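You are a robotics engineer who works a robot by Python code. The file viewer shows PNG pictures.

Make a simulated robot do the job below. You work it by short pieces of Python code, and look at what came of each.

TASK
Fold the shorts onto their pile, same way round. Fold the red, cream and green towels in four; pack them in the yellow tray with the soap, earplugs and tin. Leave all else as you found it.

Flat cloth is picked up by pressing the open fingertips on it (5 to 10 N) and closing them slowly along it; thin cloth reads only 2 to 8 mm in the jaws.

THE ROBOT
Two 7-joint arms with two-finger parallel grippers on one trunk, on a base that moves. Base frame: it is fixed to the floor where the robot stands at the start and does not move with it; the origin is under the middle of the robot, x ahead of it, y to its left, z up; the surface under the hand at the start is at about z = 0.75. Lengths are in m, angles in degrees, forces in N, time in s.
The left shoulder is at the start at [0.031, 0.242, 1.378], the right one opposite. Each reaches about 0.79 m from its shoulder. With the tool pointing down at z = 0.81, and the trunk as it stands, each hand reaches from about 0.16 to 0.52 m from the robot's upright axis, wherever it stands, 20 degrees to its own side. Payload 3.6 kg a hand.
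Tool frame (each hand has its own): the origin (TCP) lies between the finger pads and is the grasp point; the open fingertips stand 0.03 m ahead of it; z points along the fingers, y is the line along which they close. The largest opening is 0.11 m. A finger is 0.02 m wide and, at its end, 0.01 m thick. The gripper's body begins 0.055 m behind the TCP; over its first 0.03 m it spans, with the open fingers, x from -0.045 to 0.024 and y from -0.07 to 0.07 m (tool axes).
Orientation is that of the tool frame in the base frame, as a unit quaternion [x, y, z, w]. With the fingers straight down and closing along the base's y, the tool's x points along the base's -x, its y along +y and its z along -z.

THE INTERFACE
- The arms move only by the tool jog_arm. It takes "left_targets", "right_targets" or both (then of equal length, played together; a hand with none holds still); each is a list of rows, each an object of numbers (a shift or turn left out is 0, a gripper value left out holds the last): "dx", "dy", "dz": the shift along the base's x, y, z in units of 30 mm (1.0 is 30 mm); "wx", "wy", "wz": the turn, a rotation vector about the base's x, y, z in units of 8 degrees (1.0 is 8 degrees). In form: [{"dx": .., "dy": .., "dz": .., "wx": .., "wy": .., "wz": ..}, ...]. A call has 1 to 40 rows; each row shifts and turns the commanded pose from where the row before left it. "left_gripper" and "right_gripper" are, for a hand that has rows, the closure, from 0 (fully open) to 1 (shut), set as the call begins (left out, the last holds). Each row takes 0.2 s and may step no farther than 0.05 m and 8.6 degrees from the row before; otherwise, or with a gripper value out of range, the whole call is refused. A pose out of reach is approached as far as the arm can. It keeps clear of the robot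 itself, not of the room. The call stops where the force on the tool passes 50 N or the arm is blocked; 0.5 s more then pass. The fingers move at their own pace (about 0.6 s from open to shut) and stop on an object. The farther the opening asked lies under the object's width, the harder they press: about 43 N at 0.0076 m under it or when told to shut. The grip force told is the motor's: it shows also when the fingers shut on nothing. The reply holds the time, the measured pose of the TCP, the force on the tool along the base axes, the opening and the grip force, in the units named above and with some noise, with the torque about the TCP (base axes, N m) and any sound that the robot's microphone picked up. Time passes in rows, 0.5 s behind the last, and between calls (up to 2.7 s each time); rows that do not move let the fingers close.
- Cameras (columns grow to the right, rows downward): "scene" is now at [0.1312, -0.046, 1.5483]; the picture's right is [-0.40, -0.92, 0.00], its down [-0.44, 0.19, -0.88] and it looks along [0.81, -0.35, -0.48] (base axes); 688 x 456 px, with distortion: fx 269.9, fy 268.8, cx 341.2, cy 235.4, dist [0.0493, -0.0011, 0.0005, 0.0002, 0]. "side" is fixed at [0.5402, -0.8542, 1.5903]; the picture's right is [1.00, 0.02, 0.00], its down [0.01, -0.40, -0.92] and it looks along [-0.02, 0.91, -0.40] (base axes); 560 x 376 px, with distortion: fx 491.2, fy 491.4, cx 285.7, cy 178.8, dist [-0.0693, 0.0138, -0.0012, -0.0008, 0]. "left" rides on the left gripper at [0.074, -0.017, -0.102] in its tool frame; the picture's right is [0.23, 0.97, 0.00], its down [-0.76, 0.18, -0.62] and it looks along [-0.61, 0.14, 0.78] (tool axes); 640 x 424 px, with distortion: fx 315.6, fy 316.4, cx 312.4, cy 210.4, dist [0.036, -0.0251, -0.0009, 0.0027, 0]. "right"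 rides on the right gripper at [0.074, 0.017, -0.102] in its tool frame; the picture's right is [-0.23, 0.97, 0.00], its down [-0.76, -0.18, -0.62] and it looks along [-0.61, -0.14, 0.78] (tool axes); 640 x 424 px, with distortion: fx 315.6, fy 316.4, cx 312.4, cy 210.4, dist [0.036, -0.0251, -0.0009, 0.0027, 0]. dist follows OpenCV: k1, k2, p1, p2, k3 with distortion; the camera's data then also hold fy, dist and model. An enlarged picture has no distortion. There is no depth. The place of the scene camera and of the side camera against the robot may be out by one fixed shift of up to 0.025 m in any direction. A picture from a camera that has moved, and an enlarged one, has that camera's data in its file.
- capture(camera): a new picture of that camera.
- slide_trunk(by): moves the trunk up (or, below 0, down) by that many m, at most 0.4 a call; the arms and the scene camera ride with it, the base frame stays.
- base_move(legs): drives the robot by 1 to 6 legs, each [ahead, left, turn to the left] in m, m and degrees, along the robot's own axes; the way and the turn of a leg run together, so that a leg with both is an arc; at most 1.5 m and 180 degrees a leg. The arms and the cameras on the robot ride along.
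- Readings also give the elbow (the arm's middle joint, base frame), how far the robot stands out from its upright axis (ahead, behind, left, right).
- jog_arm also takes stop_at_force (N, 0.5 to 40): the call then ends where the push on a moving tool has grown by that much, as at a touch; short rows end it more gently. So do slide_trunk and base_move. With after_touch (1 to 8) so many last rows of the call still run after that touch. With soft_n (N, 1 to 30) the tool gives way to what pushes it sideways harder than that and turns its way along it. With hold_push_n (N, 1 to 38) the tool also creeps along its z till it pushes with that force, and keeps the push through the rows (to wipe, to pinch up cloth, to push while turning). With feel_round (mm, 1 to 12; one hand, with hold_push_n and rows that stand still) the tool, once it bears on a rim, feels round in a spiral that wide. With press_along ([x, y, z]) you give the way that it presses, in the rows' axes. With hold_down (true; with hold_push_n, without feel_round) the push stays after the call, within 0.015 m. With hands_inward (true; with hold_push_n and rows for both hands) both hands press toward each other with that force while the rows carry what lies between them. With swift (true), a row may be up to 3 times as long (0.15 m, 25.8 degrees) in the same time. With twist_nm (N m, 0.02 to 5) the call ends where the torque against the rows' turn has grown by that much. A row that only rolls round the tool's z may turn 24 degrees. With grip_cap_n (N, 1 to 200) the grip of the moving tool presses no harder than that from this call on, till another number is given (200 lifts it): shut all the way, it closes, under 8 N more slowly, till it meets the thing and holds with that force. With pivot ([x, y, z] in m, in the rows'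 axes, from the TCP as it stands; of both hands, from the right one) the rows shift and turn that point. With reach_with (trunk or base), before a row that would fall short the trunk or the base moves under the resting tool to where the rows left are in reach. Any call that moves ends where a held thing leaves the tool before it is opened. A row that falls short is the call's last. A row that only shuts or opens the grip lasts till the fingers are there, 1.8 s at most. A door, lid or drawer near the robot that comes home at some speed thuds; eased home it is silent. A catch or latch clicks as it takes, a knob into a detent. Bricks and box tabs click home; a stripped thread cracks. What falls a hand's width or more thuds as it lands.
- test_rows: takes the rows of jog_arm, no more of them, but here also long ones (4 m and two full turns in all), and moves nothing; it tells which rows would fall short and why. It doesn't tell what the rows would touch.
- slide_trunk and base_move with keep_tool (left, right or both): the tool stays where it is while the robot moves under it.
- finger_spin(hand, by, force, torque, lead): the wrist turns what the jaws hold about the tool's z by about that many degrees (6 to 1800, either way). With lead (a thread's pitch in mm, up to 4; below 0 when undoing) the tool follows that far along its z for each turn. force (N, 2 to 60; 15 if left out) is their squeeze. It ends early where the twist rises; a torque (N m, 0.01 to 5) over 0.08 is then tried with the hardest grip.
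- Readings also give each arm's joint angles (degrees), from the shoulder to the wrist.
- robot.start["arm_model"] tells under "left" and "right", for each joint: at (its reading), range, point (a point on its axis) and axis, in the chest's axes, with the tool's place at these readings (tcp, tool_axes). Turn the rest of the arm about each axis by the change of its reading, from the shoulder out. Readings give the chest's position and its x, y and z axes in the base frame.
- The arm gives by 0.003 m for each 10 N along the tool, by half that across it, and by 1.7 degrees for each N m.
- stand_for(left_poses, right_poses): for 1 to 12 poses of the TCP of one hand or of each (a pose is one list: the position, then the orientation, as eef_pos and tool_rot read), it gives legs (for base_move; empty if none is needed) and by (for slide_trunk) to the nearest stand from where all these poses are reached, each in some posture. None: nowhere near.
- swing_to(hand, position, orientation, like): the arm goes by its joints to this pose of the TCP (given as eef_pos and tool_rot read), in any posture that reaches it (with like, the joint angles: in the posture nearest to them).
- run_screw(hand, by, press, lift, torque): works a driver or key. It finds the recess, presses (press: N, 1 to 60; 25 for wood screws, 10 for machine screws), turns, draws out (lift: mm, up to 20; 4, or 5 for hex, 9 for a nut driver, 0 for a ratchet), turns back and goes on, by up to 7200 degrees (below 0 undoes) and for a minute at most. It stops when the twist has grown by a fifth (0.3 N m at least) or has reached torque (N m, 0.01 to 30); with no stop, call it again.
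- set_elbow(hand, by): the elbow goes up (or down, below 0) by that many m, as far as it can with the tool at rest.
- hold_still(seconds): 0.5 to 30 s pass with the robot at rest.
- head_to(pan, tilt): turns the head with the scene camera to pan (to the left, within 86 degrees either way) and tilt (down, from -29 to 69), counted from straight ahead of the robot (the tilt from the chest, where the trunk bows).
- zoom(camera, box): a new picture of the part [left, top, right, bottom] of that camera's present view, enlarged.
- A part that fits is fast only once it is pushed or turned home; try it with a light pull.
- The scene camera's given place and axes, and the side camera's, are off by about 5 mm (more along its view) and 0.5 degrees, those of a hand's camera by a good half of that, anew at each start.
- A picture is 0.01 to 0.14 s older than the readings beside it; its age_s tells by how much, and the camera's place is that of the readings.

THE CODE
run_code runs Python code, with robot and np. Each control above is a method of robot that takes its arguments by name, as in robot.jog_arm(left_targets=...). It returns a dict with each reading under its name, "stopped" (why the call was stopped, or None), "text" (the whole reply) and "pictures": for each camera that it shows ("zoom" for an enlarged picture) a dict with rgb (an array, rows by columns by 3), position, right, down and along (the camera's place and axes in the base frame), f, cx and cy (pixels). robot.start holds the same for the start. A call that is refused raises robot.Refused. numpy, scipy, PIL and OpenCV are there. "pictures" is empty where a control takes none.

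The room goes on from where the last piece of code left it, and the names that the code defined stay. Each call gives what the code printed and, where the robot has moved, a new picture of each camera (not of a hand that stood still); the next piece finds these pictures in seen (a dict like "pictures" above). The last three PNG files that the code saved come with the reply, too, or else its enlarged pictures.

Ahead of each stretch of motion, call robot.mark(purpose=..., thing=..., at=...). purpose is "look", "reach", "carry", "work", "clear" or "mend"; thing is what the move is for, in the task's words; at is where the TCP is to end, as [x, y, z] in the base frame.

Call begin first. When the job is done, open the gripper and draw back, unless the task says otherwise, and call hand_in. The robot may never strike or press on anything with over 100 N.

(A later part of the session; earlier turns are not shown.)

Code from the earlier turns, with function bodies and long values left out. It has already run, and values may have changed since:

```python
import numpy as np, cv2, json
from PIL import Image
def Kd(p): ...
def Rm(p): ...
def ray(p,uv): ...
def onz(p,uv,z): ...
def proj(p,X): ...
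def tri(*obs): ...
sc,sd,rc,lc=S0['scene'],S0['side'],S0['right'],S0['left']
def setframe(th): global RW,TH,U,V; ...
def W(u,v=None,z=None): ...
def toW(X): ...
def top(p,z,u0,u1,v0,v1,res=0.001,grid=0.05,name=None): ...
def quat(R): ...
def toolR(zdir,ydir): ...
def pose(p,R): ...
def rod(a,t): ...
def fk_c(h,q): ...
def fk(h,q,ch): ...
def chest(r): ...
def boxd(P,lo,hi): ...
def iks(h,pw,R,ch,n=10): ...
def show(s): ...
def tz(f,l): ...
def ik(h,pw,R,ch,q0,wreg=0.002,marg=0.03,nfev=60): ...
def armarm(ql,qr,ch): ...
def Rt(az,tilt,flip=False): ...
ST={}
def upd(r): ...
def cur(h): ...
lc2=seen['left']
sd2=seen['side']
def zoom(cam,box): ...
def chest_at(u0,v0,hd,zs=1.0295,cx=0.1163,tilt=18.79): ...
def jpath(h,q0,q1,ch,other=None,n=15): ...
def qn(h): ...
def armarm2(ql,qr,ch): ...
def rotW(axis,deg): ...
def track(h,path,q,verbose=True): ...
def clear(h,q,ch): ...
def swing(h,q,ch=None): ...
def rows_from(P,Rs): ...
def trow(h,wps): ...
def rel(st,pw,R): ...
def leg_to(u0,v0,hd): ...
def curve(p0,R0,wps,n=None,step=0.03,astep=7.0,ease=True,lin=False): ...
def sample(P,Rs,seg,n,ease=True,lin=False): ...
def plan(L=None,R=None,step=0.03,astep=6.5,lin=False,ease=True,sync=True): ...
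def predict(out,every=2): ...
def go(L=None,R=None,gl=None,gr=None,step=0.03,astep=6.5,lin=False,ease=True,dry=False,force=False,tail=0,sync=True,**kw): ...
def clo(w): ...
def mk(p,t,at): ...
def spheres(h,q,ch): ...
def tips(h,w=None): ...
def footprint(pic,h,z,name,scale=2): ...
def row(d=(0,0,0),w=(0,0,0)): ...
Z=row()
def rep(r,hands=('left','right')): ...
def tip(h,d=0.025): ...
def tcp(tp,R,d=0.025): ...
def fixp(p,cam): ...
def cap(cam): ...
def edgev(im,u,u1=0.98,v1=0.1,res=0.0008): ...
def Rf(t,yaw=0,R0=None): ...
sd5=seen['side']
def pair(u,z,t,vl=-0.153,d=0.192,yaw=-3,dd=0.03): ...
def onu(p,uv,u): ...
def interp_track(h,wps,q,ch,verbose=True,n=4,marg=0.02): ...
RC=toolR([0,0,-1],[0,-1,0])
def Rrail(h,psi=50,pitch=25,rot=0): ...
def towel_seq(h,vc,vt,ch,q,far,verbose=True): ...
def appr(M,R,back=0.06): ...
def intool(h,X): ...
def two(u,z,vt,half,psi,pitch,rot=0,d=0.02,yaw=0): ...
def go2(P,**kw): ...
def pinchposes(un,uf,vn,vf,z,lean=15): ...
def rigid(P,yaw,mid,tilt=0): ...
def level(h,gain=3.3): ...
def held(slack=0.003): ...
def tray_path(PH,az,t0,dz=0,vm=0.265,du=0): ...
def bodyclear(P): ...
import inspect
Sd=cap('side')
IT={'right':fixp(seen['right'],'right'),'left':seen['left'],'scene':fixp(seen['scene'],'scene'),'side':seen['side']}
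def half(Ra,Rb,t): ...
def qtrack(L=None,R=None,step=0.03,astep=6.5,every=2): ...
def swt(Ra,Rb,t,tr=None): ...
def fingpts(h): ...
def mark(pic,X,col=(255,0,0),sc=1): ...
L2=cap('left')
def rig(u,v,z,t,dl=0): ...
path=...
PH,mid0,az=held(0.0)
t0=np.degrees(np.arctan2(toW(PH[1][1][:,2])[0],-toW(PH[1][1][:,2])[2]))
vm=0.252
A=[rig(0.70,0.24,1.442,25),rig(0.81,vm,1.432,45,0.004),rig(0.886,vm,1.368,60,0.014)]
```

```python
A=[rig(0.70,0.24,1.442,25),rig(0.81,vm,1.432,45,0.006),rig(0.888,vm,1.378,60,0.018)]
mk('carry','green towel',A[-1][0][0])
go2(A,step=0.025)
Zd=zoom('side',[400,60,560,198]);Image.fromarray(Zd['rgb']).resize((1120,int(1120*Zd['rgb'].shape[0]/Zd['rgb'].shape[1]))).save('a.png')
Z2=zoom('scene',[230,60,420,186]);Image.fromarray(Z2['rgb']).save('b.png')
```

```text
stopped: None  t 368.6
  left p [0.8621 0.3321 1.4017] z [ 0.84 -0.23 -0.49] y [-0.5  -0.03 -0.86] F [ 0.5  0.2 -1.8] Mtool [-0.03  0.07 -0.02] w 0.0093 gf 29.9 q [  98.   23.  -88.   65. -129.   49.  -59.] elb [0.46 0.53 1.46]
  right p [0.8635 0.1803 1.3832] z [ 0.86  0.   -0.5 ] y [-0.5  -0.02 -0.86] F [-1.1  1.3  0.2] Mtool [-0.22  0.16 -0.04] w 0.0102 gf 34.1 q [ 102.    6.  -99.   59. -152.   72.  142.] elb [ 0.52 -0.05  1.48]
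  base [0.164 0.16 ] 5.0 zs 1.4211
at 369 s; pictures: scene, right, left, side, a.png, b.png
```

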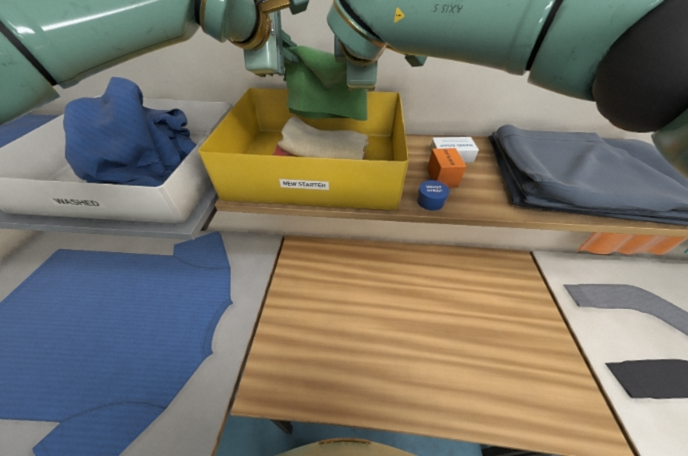

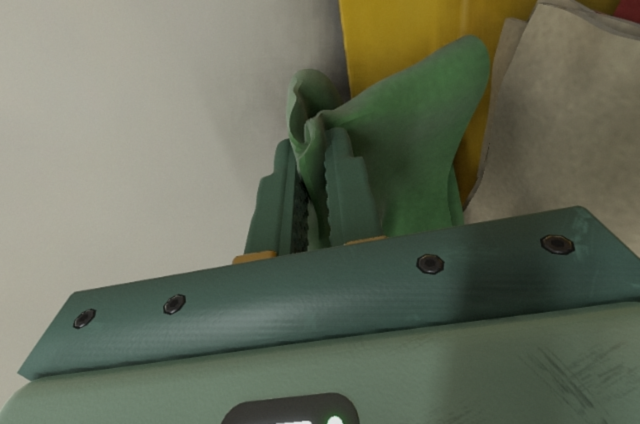

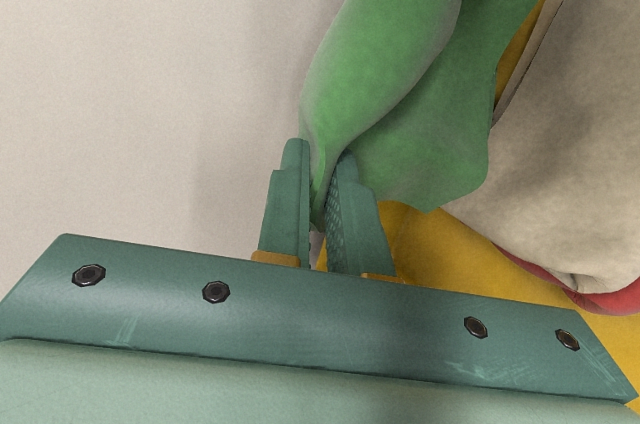

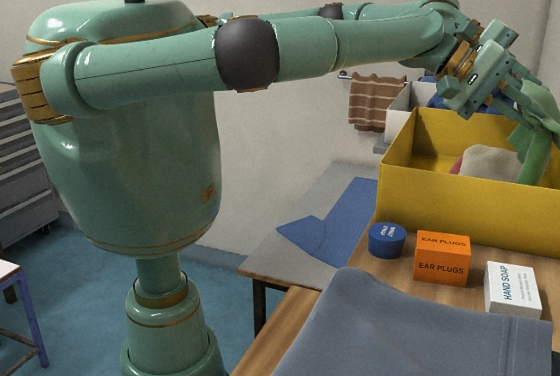

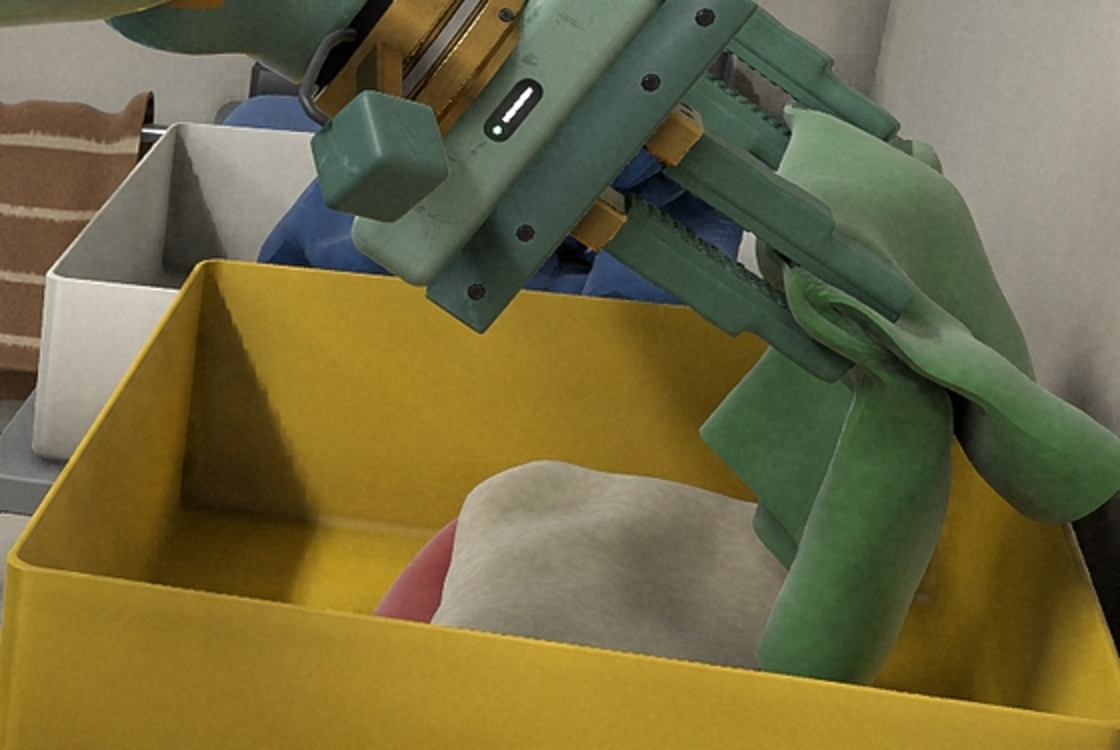

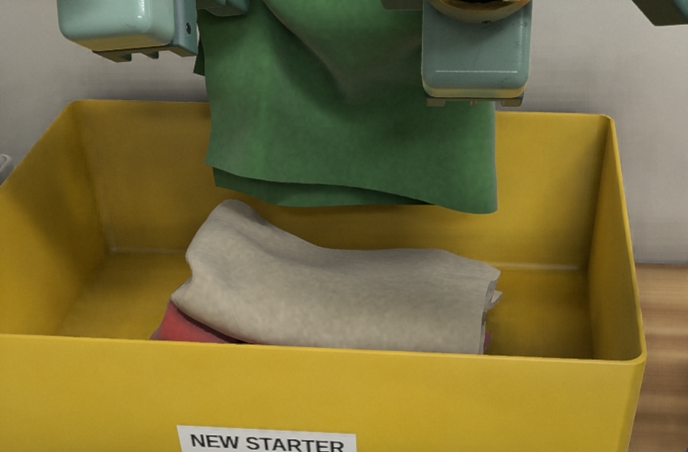

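```python
B=[rig(0.894,vm,1.343,61,0.027),rig(0.868,vm,1.328,56,0.028),rig(0.843,vm,1.305,49,0.028),rig(0.823,vm,1.286,42,0.028),rig(0.812,vm,1.278,37,0.028)]
print(bodyclear(B[-2]),bodyclear(B[-1]))
mk('carry','green towel',B[-1][0][0])
go2(B,step=0.015)
Zd=zoom('side',[400,60,560,198]);Image.fromarray(Zd['rgb']).resize((1120,int(1120*Zd['rgb'].shape[0]/Zd['rgb'].shape[1]))).save('a.png')
Z2=zoom('scene',[230,60,420,186]);Image.fromarray(Z2['rgb']).save('b.png')
```

```text
[{'tray': (0.037, 0.118, 0.071), 'trayL': (0.061, 0.192, 0.093)}, {'tray': (0.019, 0.048, 0.046), 'trayR': (0.049, 0.04, 0.065)}] [{'tray': (0.032, 0.118, 0.071), 'trayL': (0.062, 0.191, 0.094)}, {'tray': (0.015, 0.048, 0.046), 'trayR': (0.049, 0.041, 0.065)}]
stopped: None  t 372.2
  left p [0.7942 0.3309 1.3168] z [ 0.59 -0.23 -0.77] y [-0.8  -0.02 -0.6 ] F [ 0.4 -0.1 -0.7] Mtool [ 0.22 -0.01  0.06] w 0.0084 gf 42.8 q [  97.   26.  -92.   74. -119.   66.  -64.] elb [0.45 0.55 1.45]
  right p [0.794  0.1792 1.2876] z [ 0.6  0.  -0.8] y [-0.8  -0.02 -0.6 ] F [-0.7  0.7  0.1] Mtool [ 0.34  0.08 -0.02] w 0.0102 gf 33.8 q [  98.    9.  -99.   68. -140.   84.  135.] elb [ 0.52 -0.06  1.46]
  base [0.164 0.16 ] 5.0 zs 1.4211
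at 372 s; pictures: scene, right, left, side, a.png, b.png
```

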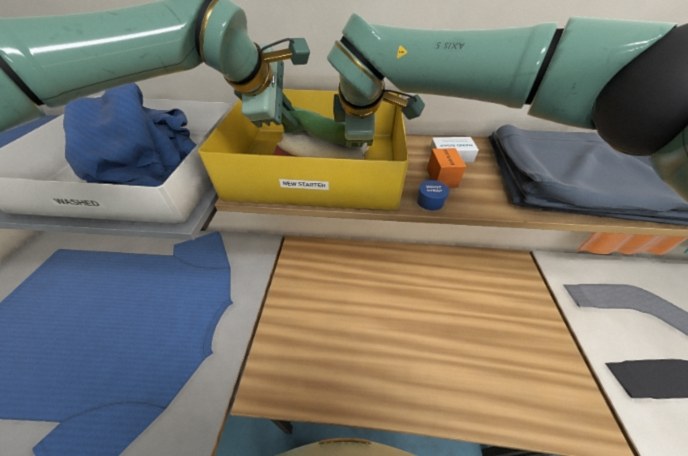

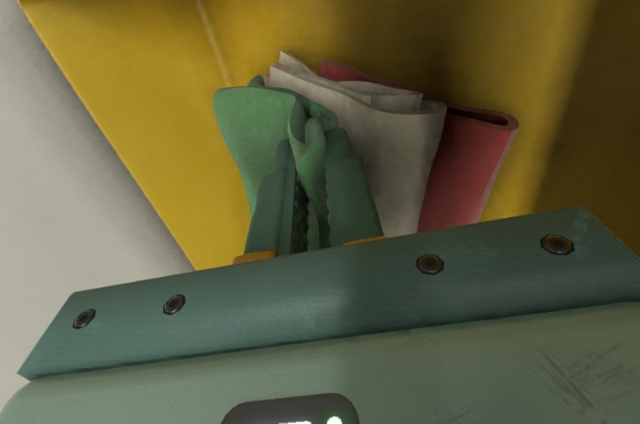

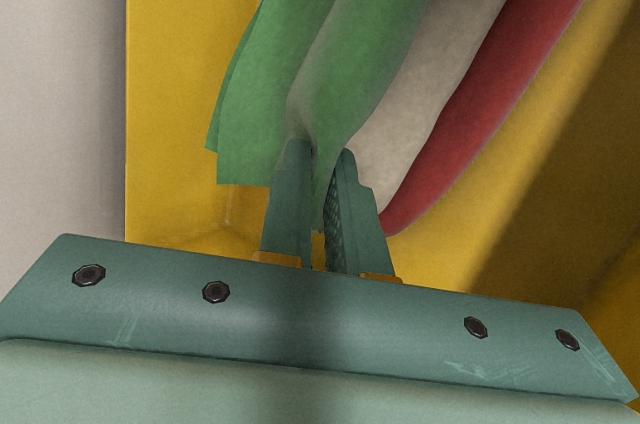

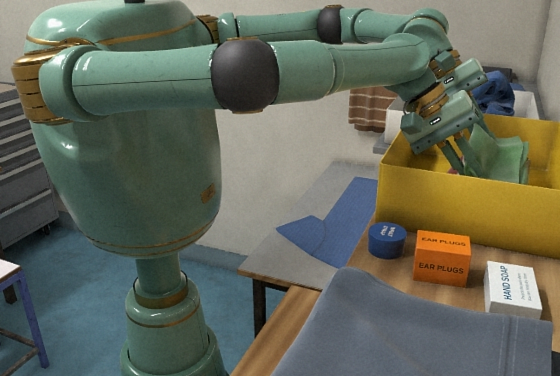

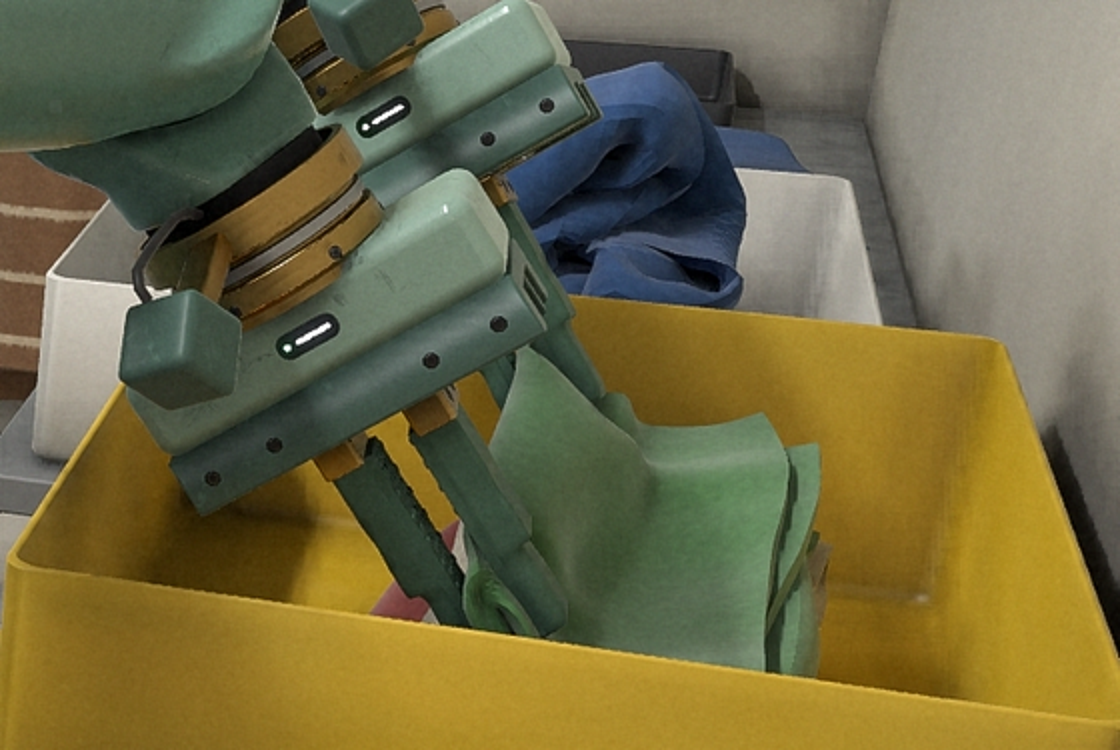

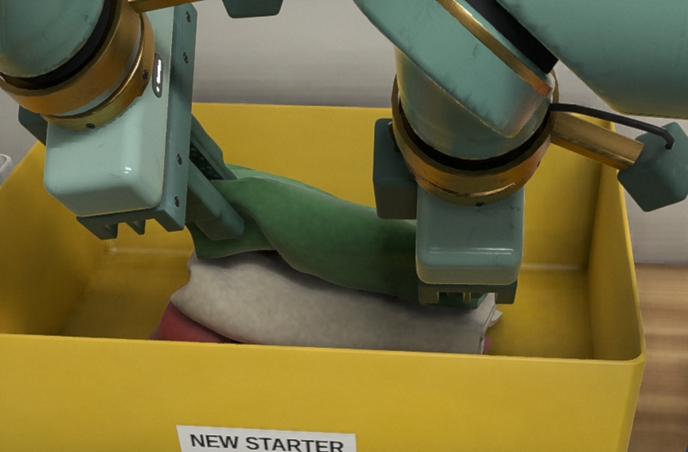

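```python
C=[rig(0.797,vm,1.288,25,0.026),rig(0.77,vm,1.305,16,0.024),rig(0.752,vm,1.335,14,0.014),rig(0.742,vm,1.37,15,0.004)]
for p in C: print(bodyclear(p))
go2(C,step=0.016,dry=True)
mk('clear','green towel',C[-1][0][0])
r=robot.jog_arm(left_targets=[Z],right_targets=[Z],left_gripper=clo(0.036),right_gripper=clo(0.04));upd(r)
go2(C,step=0.016)
Zd=zoom('side',[400,70,560,198]);Image.fromarray(Zd['rgb']).resize((1120,int(1120*Zd['rgb'].shape[0]/Zd['rgb'].shape[1]))).save('a.png')
Z2=zoom('scene',[230,80,420,206]);Image.fromarray(Z2['rgb']).save('b.png')
```

```text
[{'tray': (0.044, 0.145, 0.1), 'trayL': (0.072, 0.206, 0.115)}, {'tray': (0.028, 0.079, 0.078), 'trayR': (0.054, 0.071, 0.088)}]
[{'tray': (0.068, 0.164, 0.122), 'trayL': (0.092, 0.221, 0.137)}, {'tray': (0.054, 0.104, 0.101), 'trayR': (0.073, 0.099, 0.112)}]
[{'tray': (0.096, 0.185, 0.145), 'trayL': (0.114, 0.24, 0.16)}, {'tray': (0.092, 0.138, 0.134), 'trayR': (0.105, 0.136, 0.145)}]
[{'tray': (0.125, 0.211, 0.172), 'trayL': (0.139, 0.263, 0.188)}, {'tray': (0.132, 0.175, 0.171), 'trayR': (0.14, 0.175, 0.182)}]
11 rows; every row is in reach
({'l_tray': 0.032, 'r_tray': 0.012, 'arms': 0.019}, {'left': array([ 112.,   22.,  -97.,   63., -100.,   95.,  -82.]), 'right': array([ 111.,    4.,  -95.,   55., -120.,  110.,  109.])})
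stopped: None  t 380.1
  left p [0.7348 0.3318 1.4007] z [ 0.25 -0.23 -0.94] y [-0.97 -0.03 -0.25] F [-0.  -0.2 -0.8] Mtool [ 0.03 -0.01  0.01] w 0.0363 gf 0.1 q [ 111.   22.  -94.   63. -102.   97.  -83.] elb [0.44 0.52 1.52]
  right p [0.7339 0.1806 1.3963] z [ 0.26 -0.   -0.97] y [-0.97 -0.02 -0.26] F [-0.   0.3  0.1] Mtool [-0.01  0.03 -0.01] w 0.04 gf 0.1 q [ 112.    4.  -96.   55. -118.  109.  109.] elb [ 0.5  -0.04  1.53]
  base [0.164 0.16 ] 5.0 zs 1.4211
at 380 s; pictures: scene, right, left, side, a.png, b.png
```

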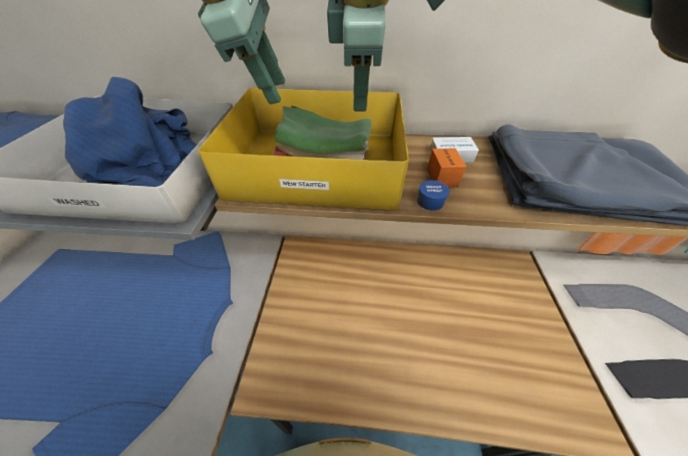

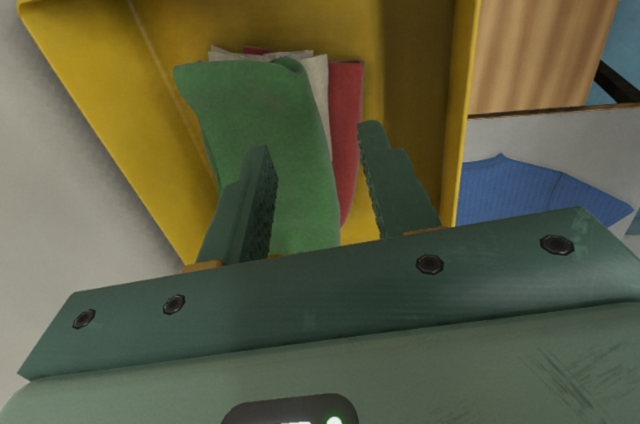

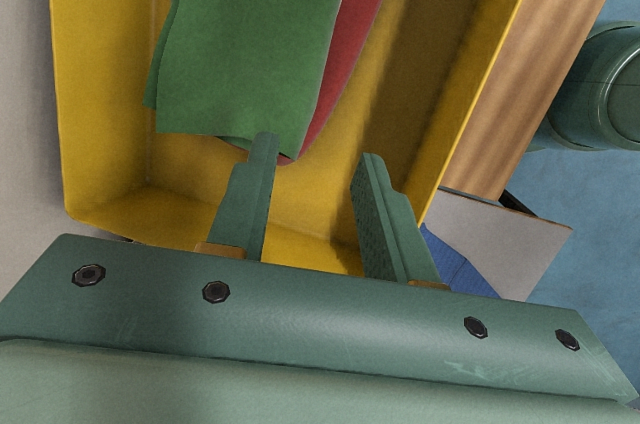

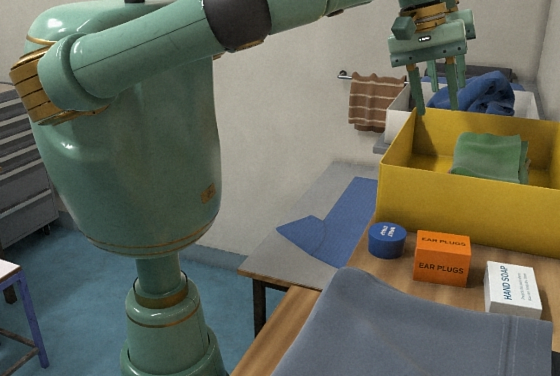

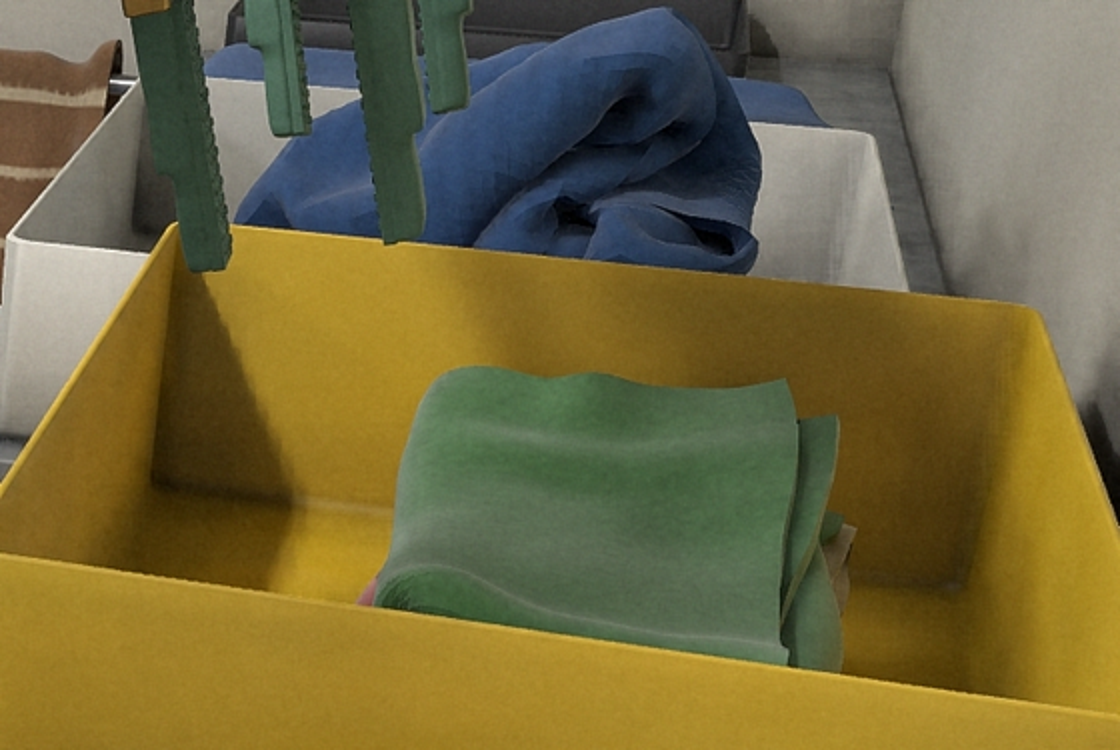

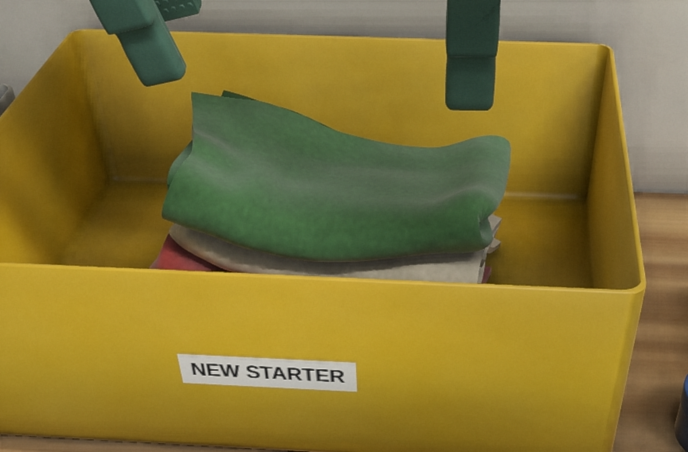

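```python
L4=cap('left');R4=cap('right');Z2=fixp(Z2,'scene')
for obs,n in((((L4,(157,131)),(Z2,(192,93))),'far-left top'),(((L4,(297,160)),(Z2,(163,215))),'near-left'),(((L4,(143,105)),(Z2,(224,92))),'far-left inner'),(((R4,(174,68)),(Z2,(508,140))),'far right')):
    X,e=tri(*obs);print(n,toW(X).round(3),np.round(e,4))
_=top(L4,1.198,0.64,0.98,0.20,0.48,0.0005,name='a.png');_=top(R4,1.198,0.64,0.98,0.08,0.36,0.0005,name='b.png')
ZI=fixp(zoom('scene',[400,125,510,215]),'scene');Image.fromarray(ZI['rgb']).save('c.png')
```

```text
far-left top [0.878 0.361 1.291] [0.0005 0.0005]
near-left [0.768 0.355 1.271] [0.0001 0.0001]
far-left inner [0.895 0.345 1.285] [0.0002 0.0002]
far right [0.883 0.16  1.266] [0.0052 0.0052]
at 380 s; pictures: a.png, b.png, c.png
```

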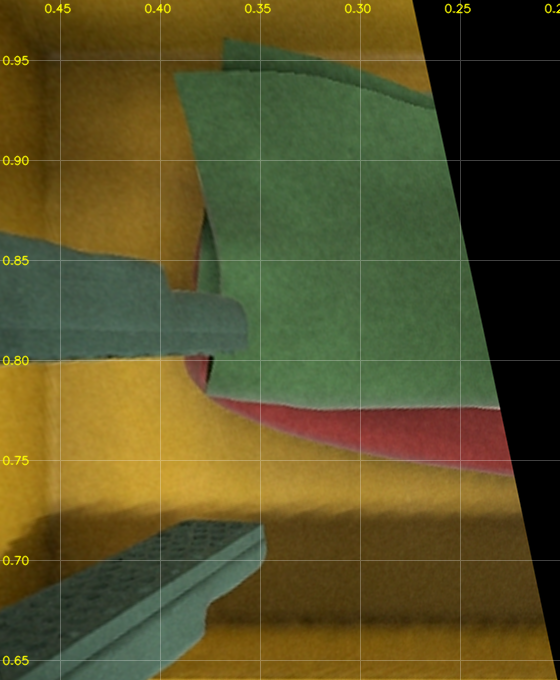

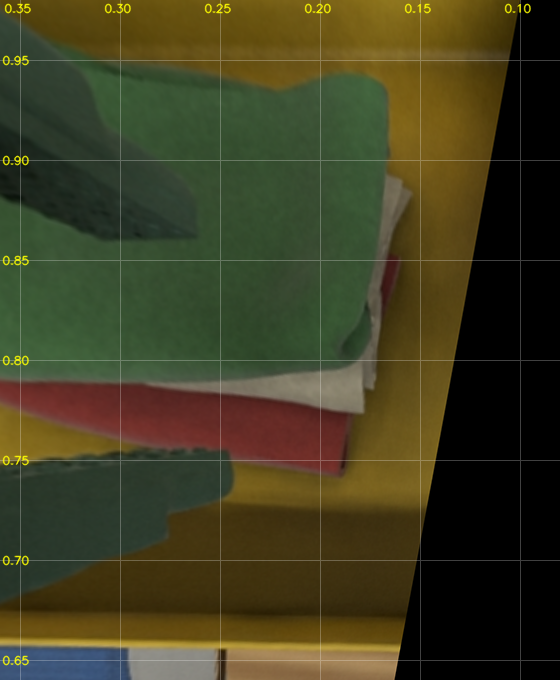

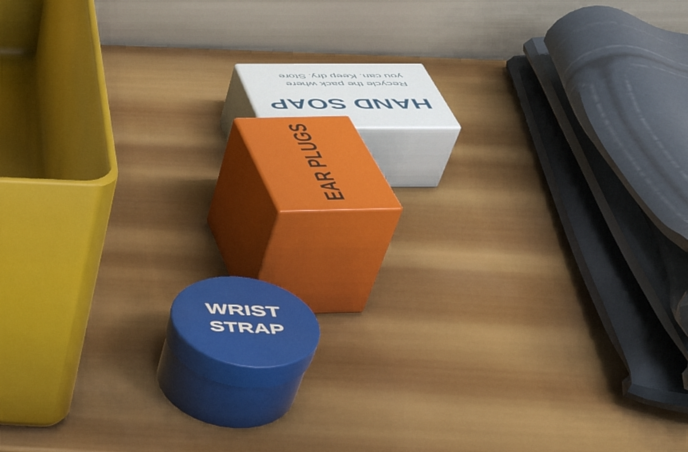

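```python
zr,zs=IT['zr'],IT['zs']
def sh(p): 
    p=dict(p);p['position']=np.array(p['position'])-W(0,0.006,0.004);return p
res={}
for n,a,b,c in(('soap BL',(544,87),(319,108),(235,64)),('soap BR',(567,272),(479,102),(423,64)),('soap FR',(473,318),(495,151),(460,126)),
               ('ear BL',(405,94),(285,148),(234,118)),('ear BR',(432,212),(383,141),(348,116)),('ear FL',(257,165),(299,217),(279,210)),('tin',(127,165),(267,311),(245,322))):
    X,e=tri((zr,a),(sh(zs),b),(sh(ZI),c));res[n]=toW(X);print(n,toW(X).round(4),np.round(e,4))
X,e=tri((sh(zs),(404,209)),(sh(ZI),(401,208)));print('ear FR',toW(X).round(4))
for n,p,uv in(('soap FR bottom',ZI,(438,186)),('ear FR bottom',ZI,(360,311))): print(n,toW(onz(sh(p),uv,1.19)).round(4))
_=top(zr,1.222,0.65,0.95,-0.13,0.11,0.0003,name='a.png');_=top(zr,1.245,0.65,0.95,-0.13,0.11,0.0003,name='b.png')
```

```text
soap BL [0.9099 0.006  1.2125] [0.0022 0.0023 0.0001]
soap BR [ 0.913  -0.0836  1.215 ] [0.0025 0.0022 0.0003]
soap FR [ 0.8554 -0.0872  1.2153] [0.0026 0.0023 0.0008]
ear BL [0.8248 0.0232 1.2317] [0.0016 0.0023 0.0008]
ear BR [ 0.8285 -0.0263  1.2333] [0.002  0.0021 0.0001]
ear FL [0.753  0.0158 1.2335] [0.0009 0.0018 0.001 ]
tin [0.7059 0.0309 1.2133] [0.0006 0.0012 0.0014]
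ear FR [ 0.7535 -0.0316  1.2367]
soap FR bottom [ 0.8469 -0.0839  1.19  ]
ear FR bottom [ 0.7488 -0.0295  1.19  ]
at 380 s; pictures: a.png, b.png
```

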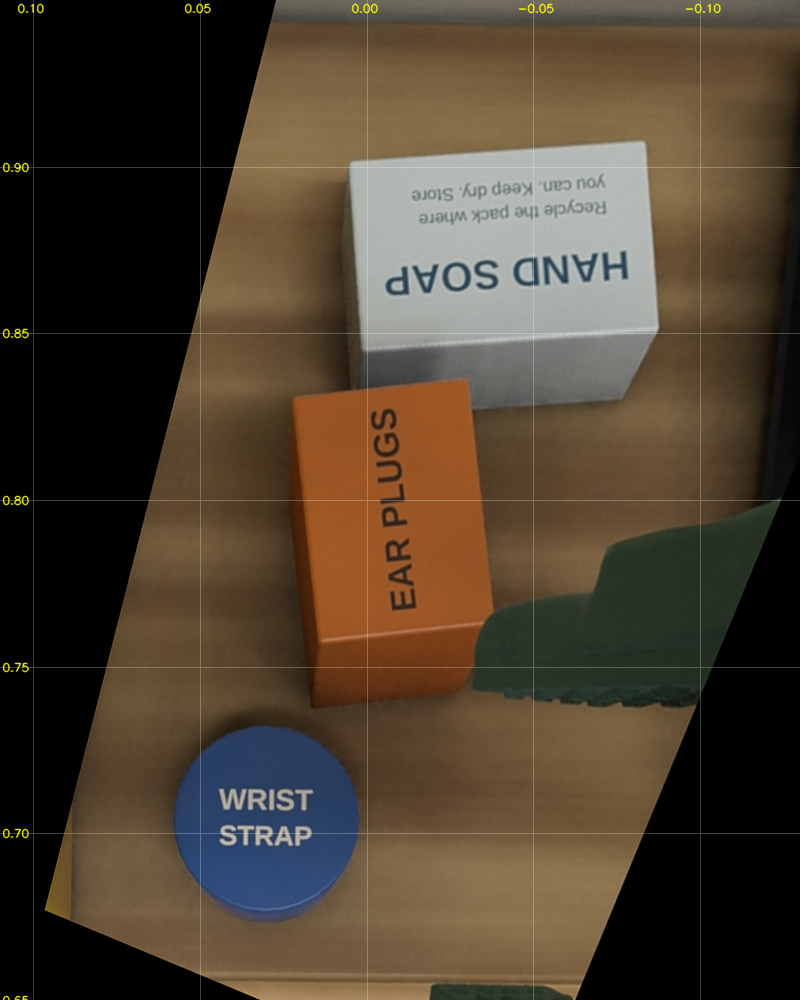

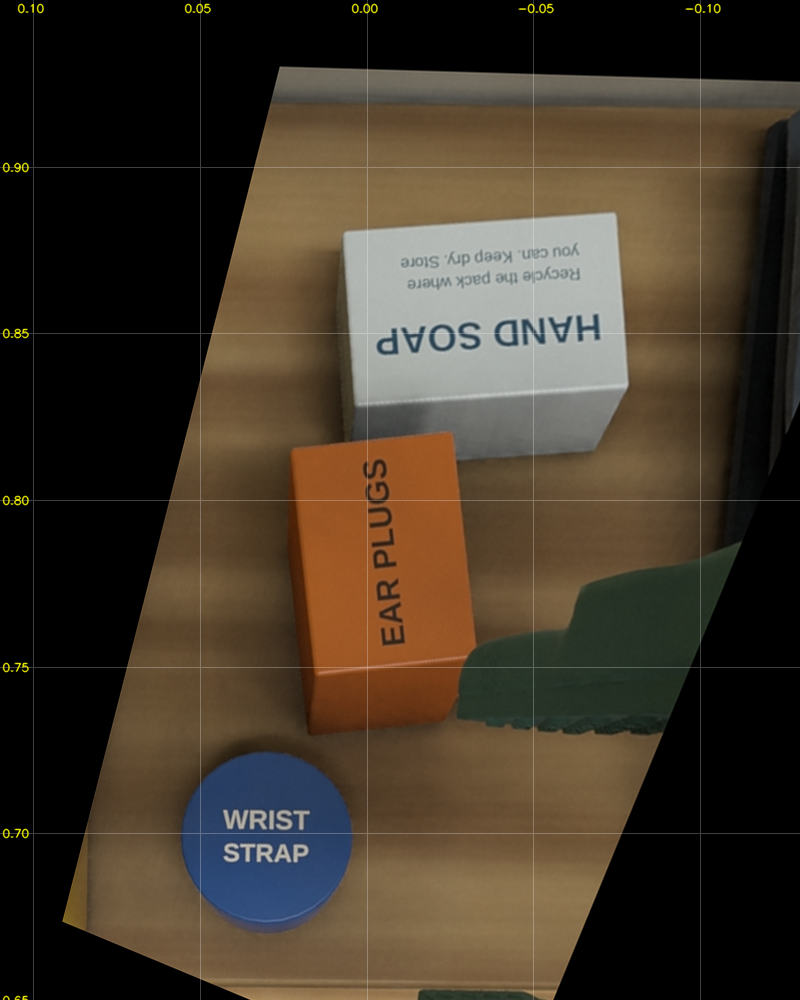

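```python
print(robot.start['stands out']);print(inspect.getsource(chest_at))
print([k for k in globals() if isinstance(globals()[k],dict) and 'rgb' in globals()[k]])
def Rv(t,yaw=0): return rotW([0,0,1],yaw)@rotW([0,1,0],-t)@RC
q0=np.array([110,5,-96,50,-118,105,30.])
for st in((0.164,0.16,5),(0.20,0.15,5),(0.22,0.14,5),(0.20,0.13,12),(0.22,0.12,12),(0.21,0.10,18)):
    try: ch=chest_at(*st,1.421)
    except Exception as e: print(e);break
    o=[]
    for t in(0,8,16,24):
        s=ik('right',tcp((0.885,-0.04,1.207),Rv(t,4),0.02),Rv(t,4),ch,q0,marg=-1);o.append((t,round(s['pe'],3),int(s['q'][3])))
    for v in(0.3,0.365):
        s=ik('right',(0.722,v,1.235),RC,ch,q0,marg=-1);o.append((v,round(s['pe'],3),int(s['q'][3]),s['cl']['chest']))
    print(st,o)
```

```text
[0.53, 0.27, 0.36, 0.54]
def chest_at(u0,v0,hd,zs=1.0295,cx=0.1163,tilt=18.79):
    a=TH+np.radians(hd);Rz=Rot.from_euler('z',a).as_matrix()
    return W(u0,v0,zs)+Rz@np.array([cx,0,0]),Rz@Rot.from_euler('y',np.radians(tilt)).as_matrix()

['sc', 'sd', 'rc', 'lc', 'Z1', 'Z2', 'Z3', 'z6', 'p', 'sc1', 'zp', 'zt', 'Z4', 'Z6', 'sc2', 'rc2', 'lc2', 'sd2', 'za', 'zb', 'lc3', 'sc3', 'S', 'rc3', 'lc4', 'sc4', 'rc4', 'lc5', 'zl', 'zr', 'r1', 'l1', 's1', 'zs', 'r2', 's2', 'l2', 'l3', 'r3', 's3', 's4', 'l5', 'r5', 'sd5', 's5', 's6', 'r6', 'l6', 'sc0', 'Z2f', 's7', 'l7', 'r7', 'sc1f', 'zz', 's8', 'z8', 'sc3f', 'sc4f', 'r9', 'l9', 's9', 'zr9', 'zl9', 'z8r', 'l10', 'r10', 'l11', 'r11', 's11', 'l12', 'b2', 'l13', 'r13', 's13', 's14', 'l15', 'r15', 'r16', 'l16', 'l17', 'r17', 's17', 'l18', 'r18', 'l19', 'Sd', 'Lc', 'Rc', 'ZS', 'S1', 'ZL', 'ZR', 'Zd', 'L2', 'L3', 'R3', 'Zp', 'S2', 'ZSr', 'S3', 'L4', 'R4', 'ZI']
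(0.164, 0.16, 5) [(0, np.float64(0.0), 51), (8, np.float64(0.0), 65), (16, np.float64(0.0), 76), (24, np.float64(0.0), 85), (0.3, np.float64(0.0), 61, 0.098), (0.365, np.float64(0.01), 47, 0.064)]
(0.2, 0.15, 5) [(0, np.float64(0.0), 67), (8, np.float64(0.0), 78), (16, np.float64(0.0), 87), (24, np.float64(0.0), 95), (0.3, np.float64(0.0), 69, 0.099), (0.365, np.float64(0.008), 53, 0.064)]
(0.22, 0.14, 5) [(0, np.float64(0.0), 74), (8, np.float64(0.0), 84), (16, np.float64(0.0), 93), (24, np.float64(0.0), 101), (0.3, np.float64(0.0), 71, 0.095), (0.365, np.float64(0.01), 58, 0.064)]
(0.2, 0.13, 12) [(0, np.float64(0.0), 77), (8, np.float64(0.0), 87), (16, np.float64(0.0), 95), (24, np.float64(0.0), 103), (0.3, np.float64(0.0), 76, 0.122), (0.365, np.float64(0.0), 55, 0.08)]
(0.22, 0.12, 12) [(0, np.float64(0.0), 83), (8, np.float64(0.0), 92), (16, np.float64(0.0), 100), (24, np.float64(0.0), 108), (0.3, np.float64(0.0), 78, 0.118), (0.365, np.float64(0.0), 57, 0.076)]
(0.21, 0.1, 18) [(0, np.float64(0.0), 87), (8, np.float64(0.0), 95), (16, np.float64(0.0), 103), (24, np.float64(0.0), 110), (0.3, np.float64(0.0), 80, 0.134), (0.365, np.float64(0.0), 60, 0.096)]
at 380 s; pictures: none, as the robot has not moved
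```

```python
c=chest(ST);print(toW(c[0]),c[1].round(3))
for st in((0.164,0.16,5),(0.20,0.15,5),(0.22,0.14,5),(0.20,0.13,12),(0.22,0.12,12),(0.21,0.10,18),(0.18,0.15,20)):
    ch=chest_at(*st,1.421,0,0);o=[]
    for t in(0,8,16,24):
        s=ik('right',tcp((0.885,-0.04,1.207),Rv(t,4),0.02),Rv(t,4),ch,q0,marg=-1);o.append((t,round(float(s['pe']),3),int(s['q'][3])))
    for v in(0.2,0.3,0.365):
        s=ik('right',(0.722,v,1.235),RC,ch,q0,marg=-1);o.append((v,round(float(s['pe']),3),int(s['q'][3]),s['cl']['chest']))
    print(st,o)
def pose(p,R): return [float(a) for a in W(p)]+[float(a) for a in quat(R)]
print(robot.stand_for(right_poses=[pose((0.885,-0.04,1.228),Rv(0,4)),pose((0.722,0.34,1.235),RC)])['text'])
print(robot.stand_for(right_poses=[pose((0.885,-0.04,1.228),Rv(0,4)),pose((0.722,0.2,1.235),RC)])['text'])
Image.fromarray(np.vstack([np.hstack([sd['rgb'],sd2['rgb']]),np.hstack([sd5['rgb'],Sd['rgb']])])).save('a.png')
Image.fromarray(np.vstack([np.hstack([L2['rgb'],lc['rgb']]),np.hstack([rc['rgb'],lc2['rgb']])])).save('b.png')
```

```text
[0.1713 0.1667 1.4211] [[ 0.961  0.276  0.018]
 [-0.276  0.961 -0.005]
 [-0.019 -0.     1.   ]]
(0.164, 0.16, 5) [(0, 0.042, 14), (8, 0.027, 14), (16, 0.012, 14), (24, 0.0, 27), (0.2, 0.0, 36, 0.096), (0.3, 0.023, 24, 0.055), (0.365, 0.048, 31, 0.054)]
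(0.2, 0.15, 5) [(0, 0.023, 14), (8, 0.008, 14), (16, 0.0, 36), (24, 0.0, 53), (0.2, 0.0, 53, 0.113), (0.3, 0.013, 30, 0.055), (0.365, 0.04, 37, 0.054)]
(0.22, 0.14, 5) [(0, 0.013, 14), (8, 0.0, 25), (16, 0.0, 49), (24, 0.0, 62), (0.2, 0.0, 59, 0.115), (0.3, 0.01, 34, 0.055), (0.365, 0.039, 40, 0.054)]
(0.2, 0.13, 12) [(0, 0.009, 14), (8, 0.0, 35), (16, 0.0, 54), (24, 0.0, 66), (0.2, 0.0, 62, 0.135), (0.3, 0.003, 22, 0.055), (0.365, 0.03, 29, 0.055)]
(0.22, 0.12, 12) [(0, 0.0, 22), (8, 0.0, 48), (16, 0.0, 62), (24, 0.0, 73), (0.2, 0.0, 66, 0.135), (0.3, 0.0, 26, 0.055), (0.365, 0.028, 33, 0.055)]
(0.21, 0.1, 18) [(0, 0.0, 36), (8, 0.0, 55), (16, 0.0, 68), (24, 0.0, 78), (0.2, 0.0, 68, 0.148), (0.3, 0.0, 28, 0.072), (0.365, 0.024, 24, 0.055)]
(0.18, 0.15, 20) [(0, 0.001, 14), (8, 0.0, 45), (16, 0.0, 60), (24, 0.0, 72), (0.2, 0.0, 72, 0.173), (0.3, 0.0, 45, 0.118), (0.365, 0.009, 14, 0.058)]
legs: [[0.075, 0.0, 0.0], [0.0, 0.0, 30.0]]
by: 0.0
legs: [[0.075, -0.075, 0.0], [0.0, 0.0, 30.0]]
by: 0.0
at 380 s; pictures: scene, side, a.png, b.png
```

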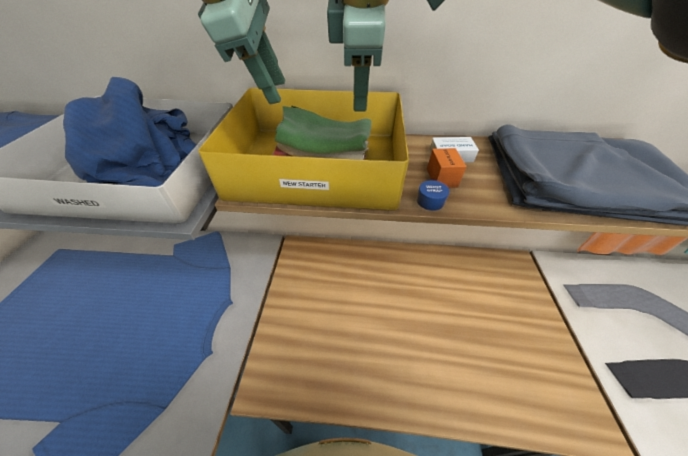

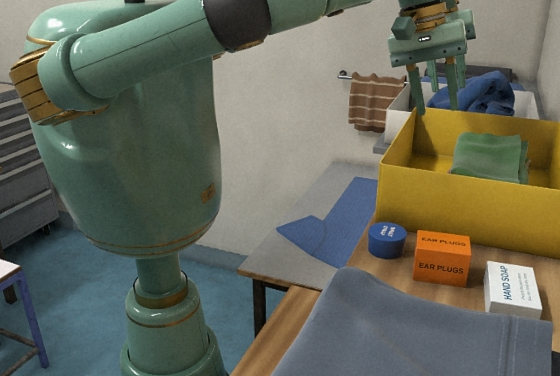

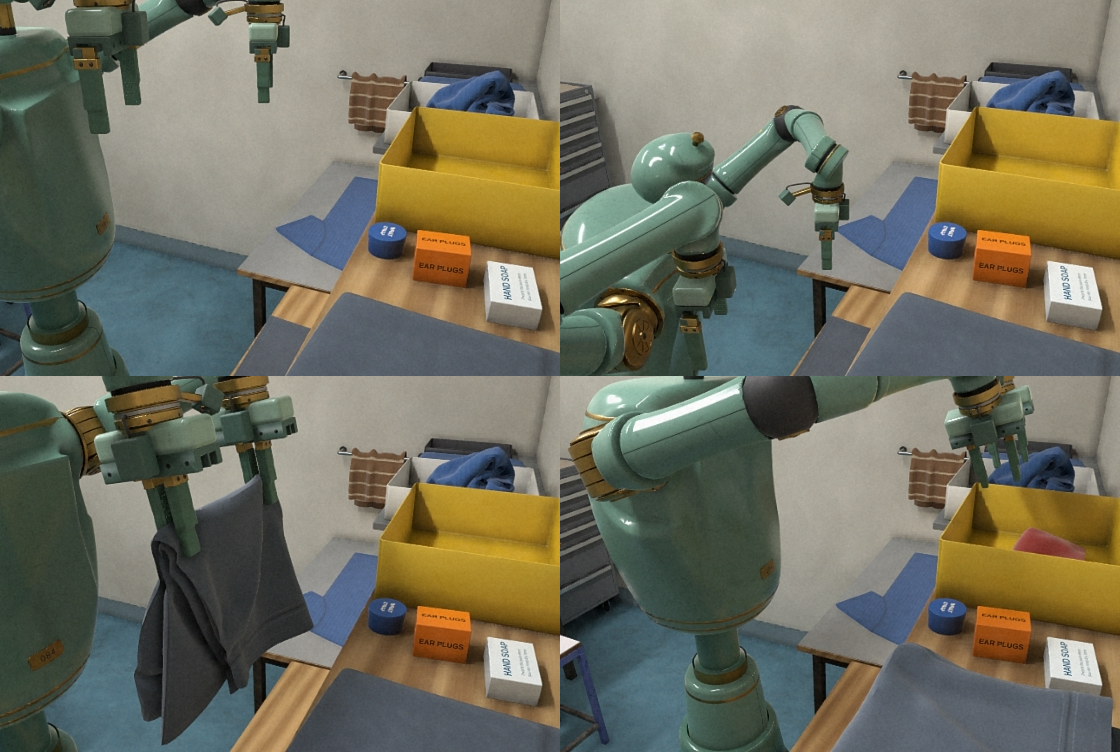

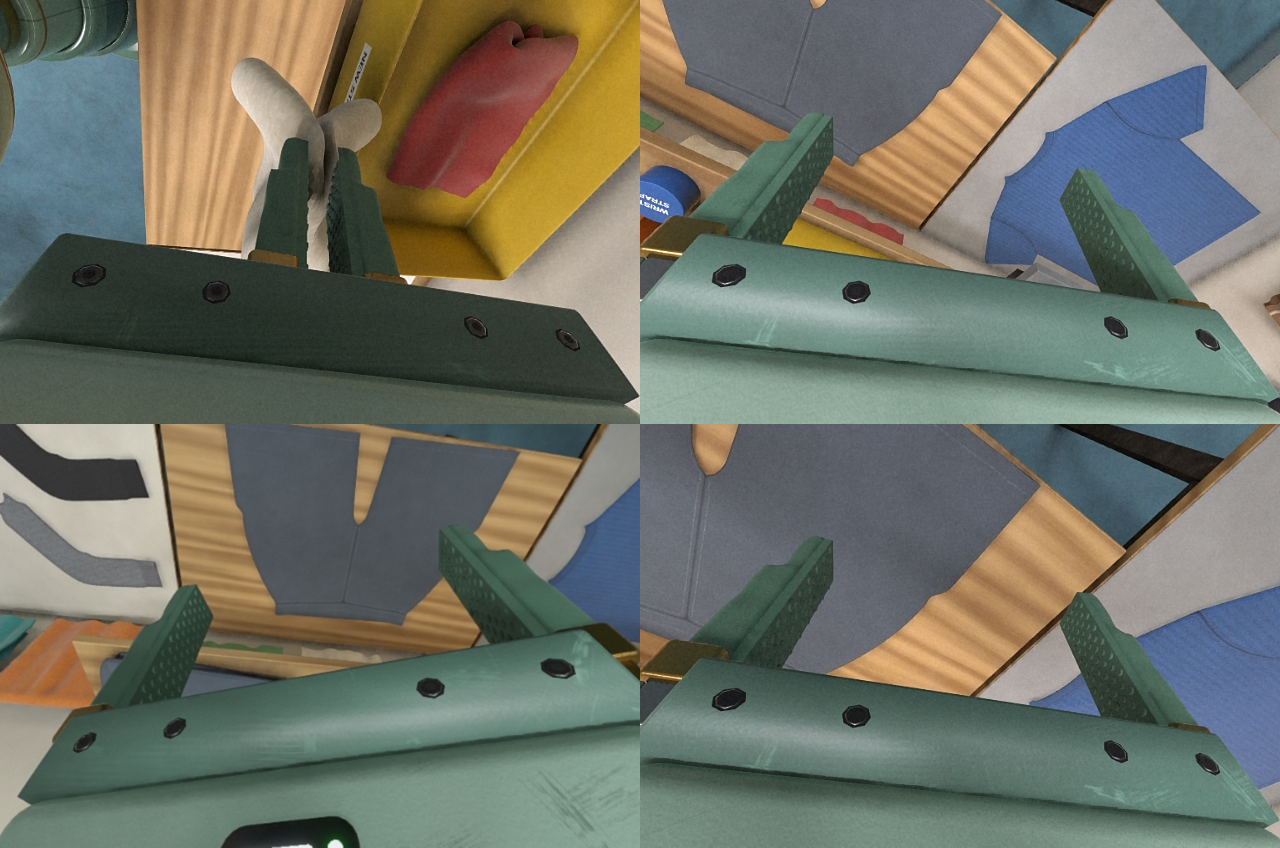

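```python
pics={k:v for k,v in globals().items() if isinstance(v,dict) and 'rgb' in v and 'position' in v}
pics.update({'IT_'+k:v for k,v in IT.items()})
ims=[]
for k,p in pics.items():
    if p['rgb'].shape[:2]!=(424,640): continue
    pos=toW(p['position']);uv=proj(p,W(0.1,pos[1],0.15)[None])[0]
    if -50<uv[0]<690 and -50<uv[1]<300: print(k,pos.round(2),uv.round());ims.append(k)
Sd2=cap('side')
for uv in((113,374),(214,372),(121,320),(200,312),(139,272),(178,272)):
    o,d=ray(Sd2,uv);o=toW(o);d=toW(d);t=((np.array([0.164,0.16])-o[:2])@d[:2])/(d[:2]@d[:2]);X=o+d*t;print(uv,X.round(3),np.linalg.norm(X[:2]-[0.164,0.16]).round(3))
sel=ims[-6:]
while len(sel)<6: sel.append(sel[-1])
Image.fromarray(np.vstack([np.hstack([pics[a]['rgb'],pics[b]['rgb']]) for a,b in zip(sel[::2],sel[1::2])])).save('a.png');print(sel)
```

```text
rc3 [0.37 0.17 0.99] [213.   3.]
rc4 [0.48 0.18 0.99] [176.  73.]
r1 [ 0.48 -0.36  0.96] [217. 275.]
r2 [ 0.56 -0.28  0.94] [102.  16.]
r3 [ 0.49 -0.25  0.91] [107. -33.]
r5 [ 0.52 -0.15  1.52] [115.  13.]
r7 [0.51 0.02 1.45] [86. 21.]
l15 [0.78 0.19 0.89] [268. 229.]
r15 [0.58 0.16 0.91] [367. 256.]
r16 [0.6  0.18 1.56] [147. 103.]
Rc [0.71 0.23 1.52] [ 57. 138.]
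R3 [0.71 0.23 1.52] [ 52. 132.]
L4 [0.72 0.28 1.52] [543. 126.]
IT_right [0.63 0.03 1.52] [ 84. 145.]
(113, 374) [0.075 0.062 0.668] 0.132
(214, 372) [0.263 0.225 0.597] 0.119
(121, 320) [0.101 0.096 0.82 ] 0.09
(200, 312) [0.244 0.215 0.8  ] 0.097
(139, 272) [0.14  0.138 0.94 ] 0.033
(178, 272) [0.208 0.193 0.924] 0.055
['r15', 'r16', 'Rc', 'R3', 'L4', 'IT_right']
at 380 s; pictures: a.png
```

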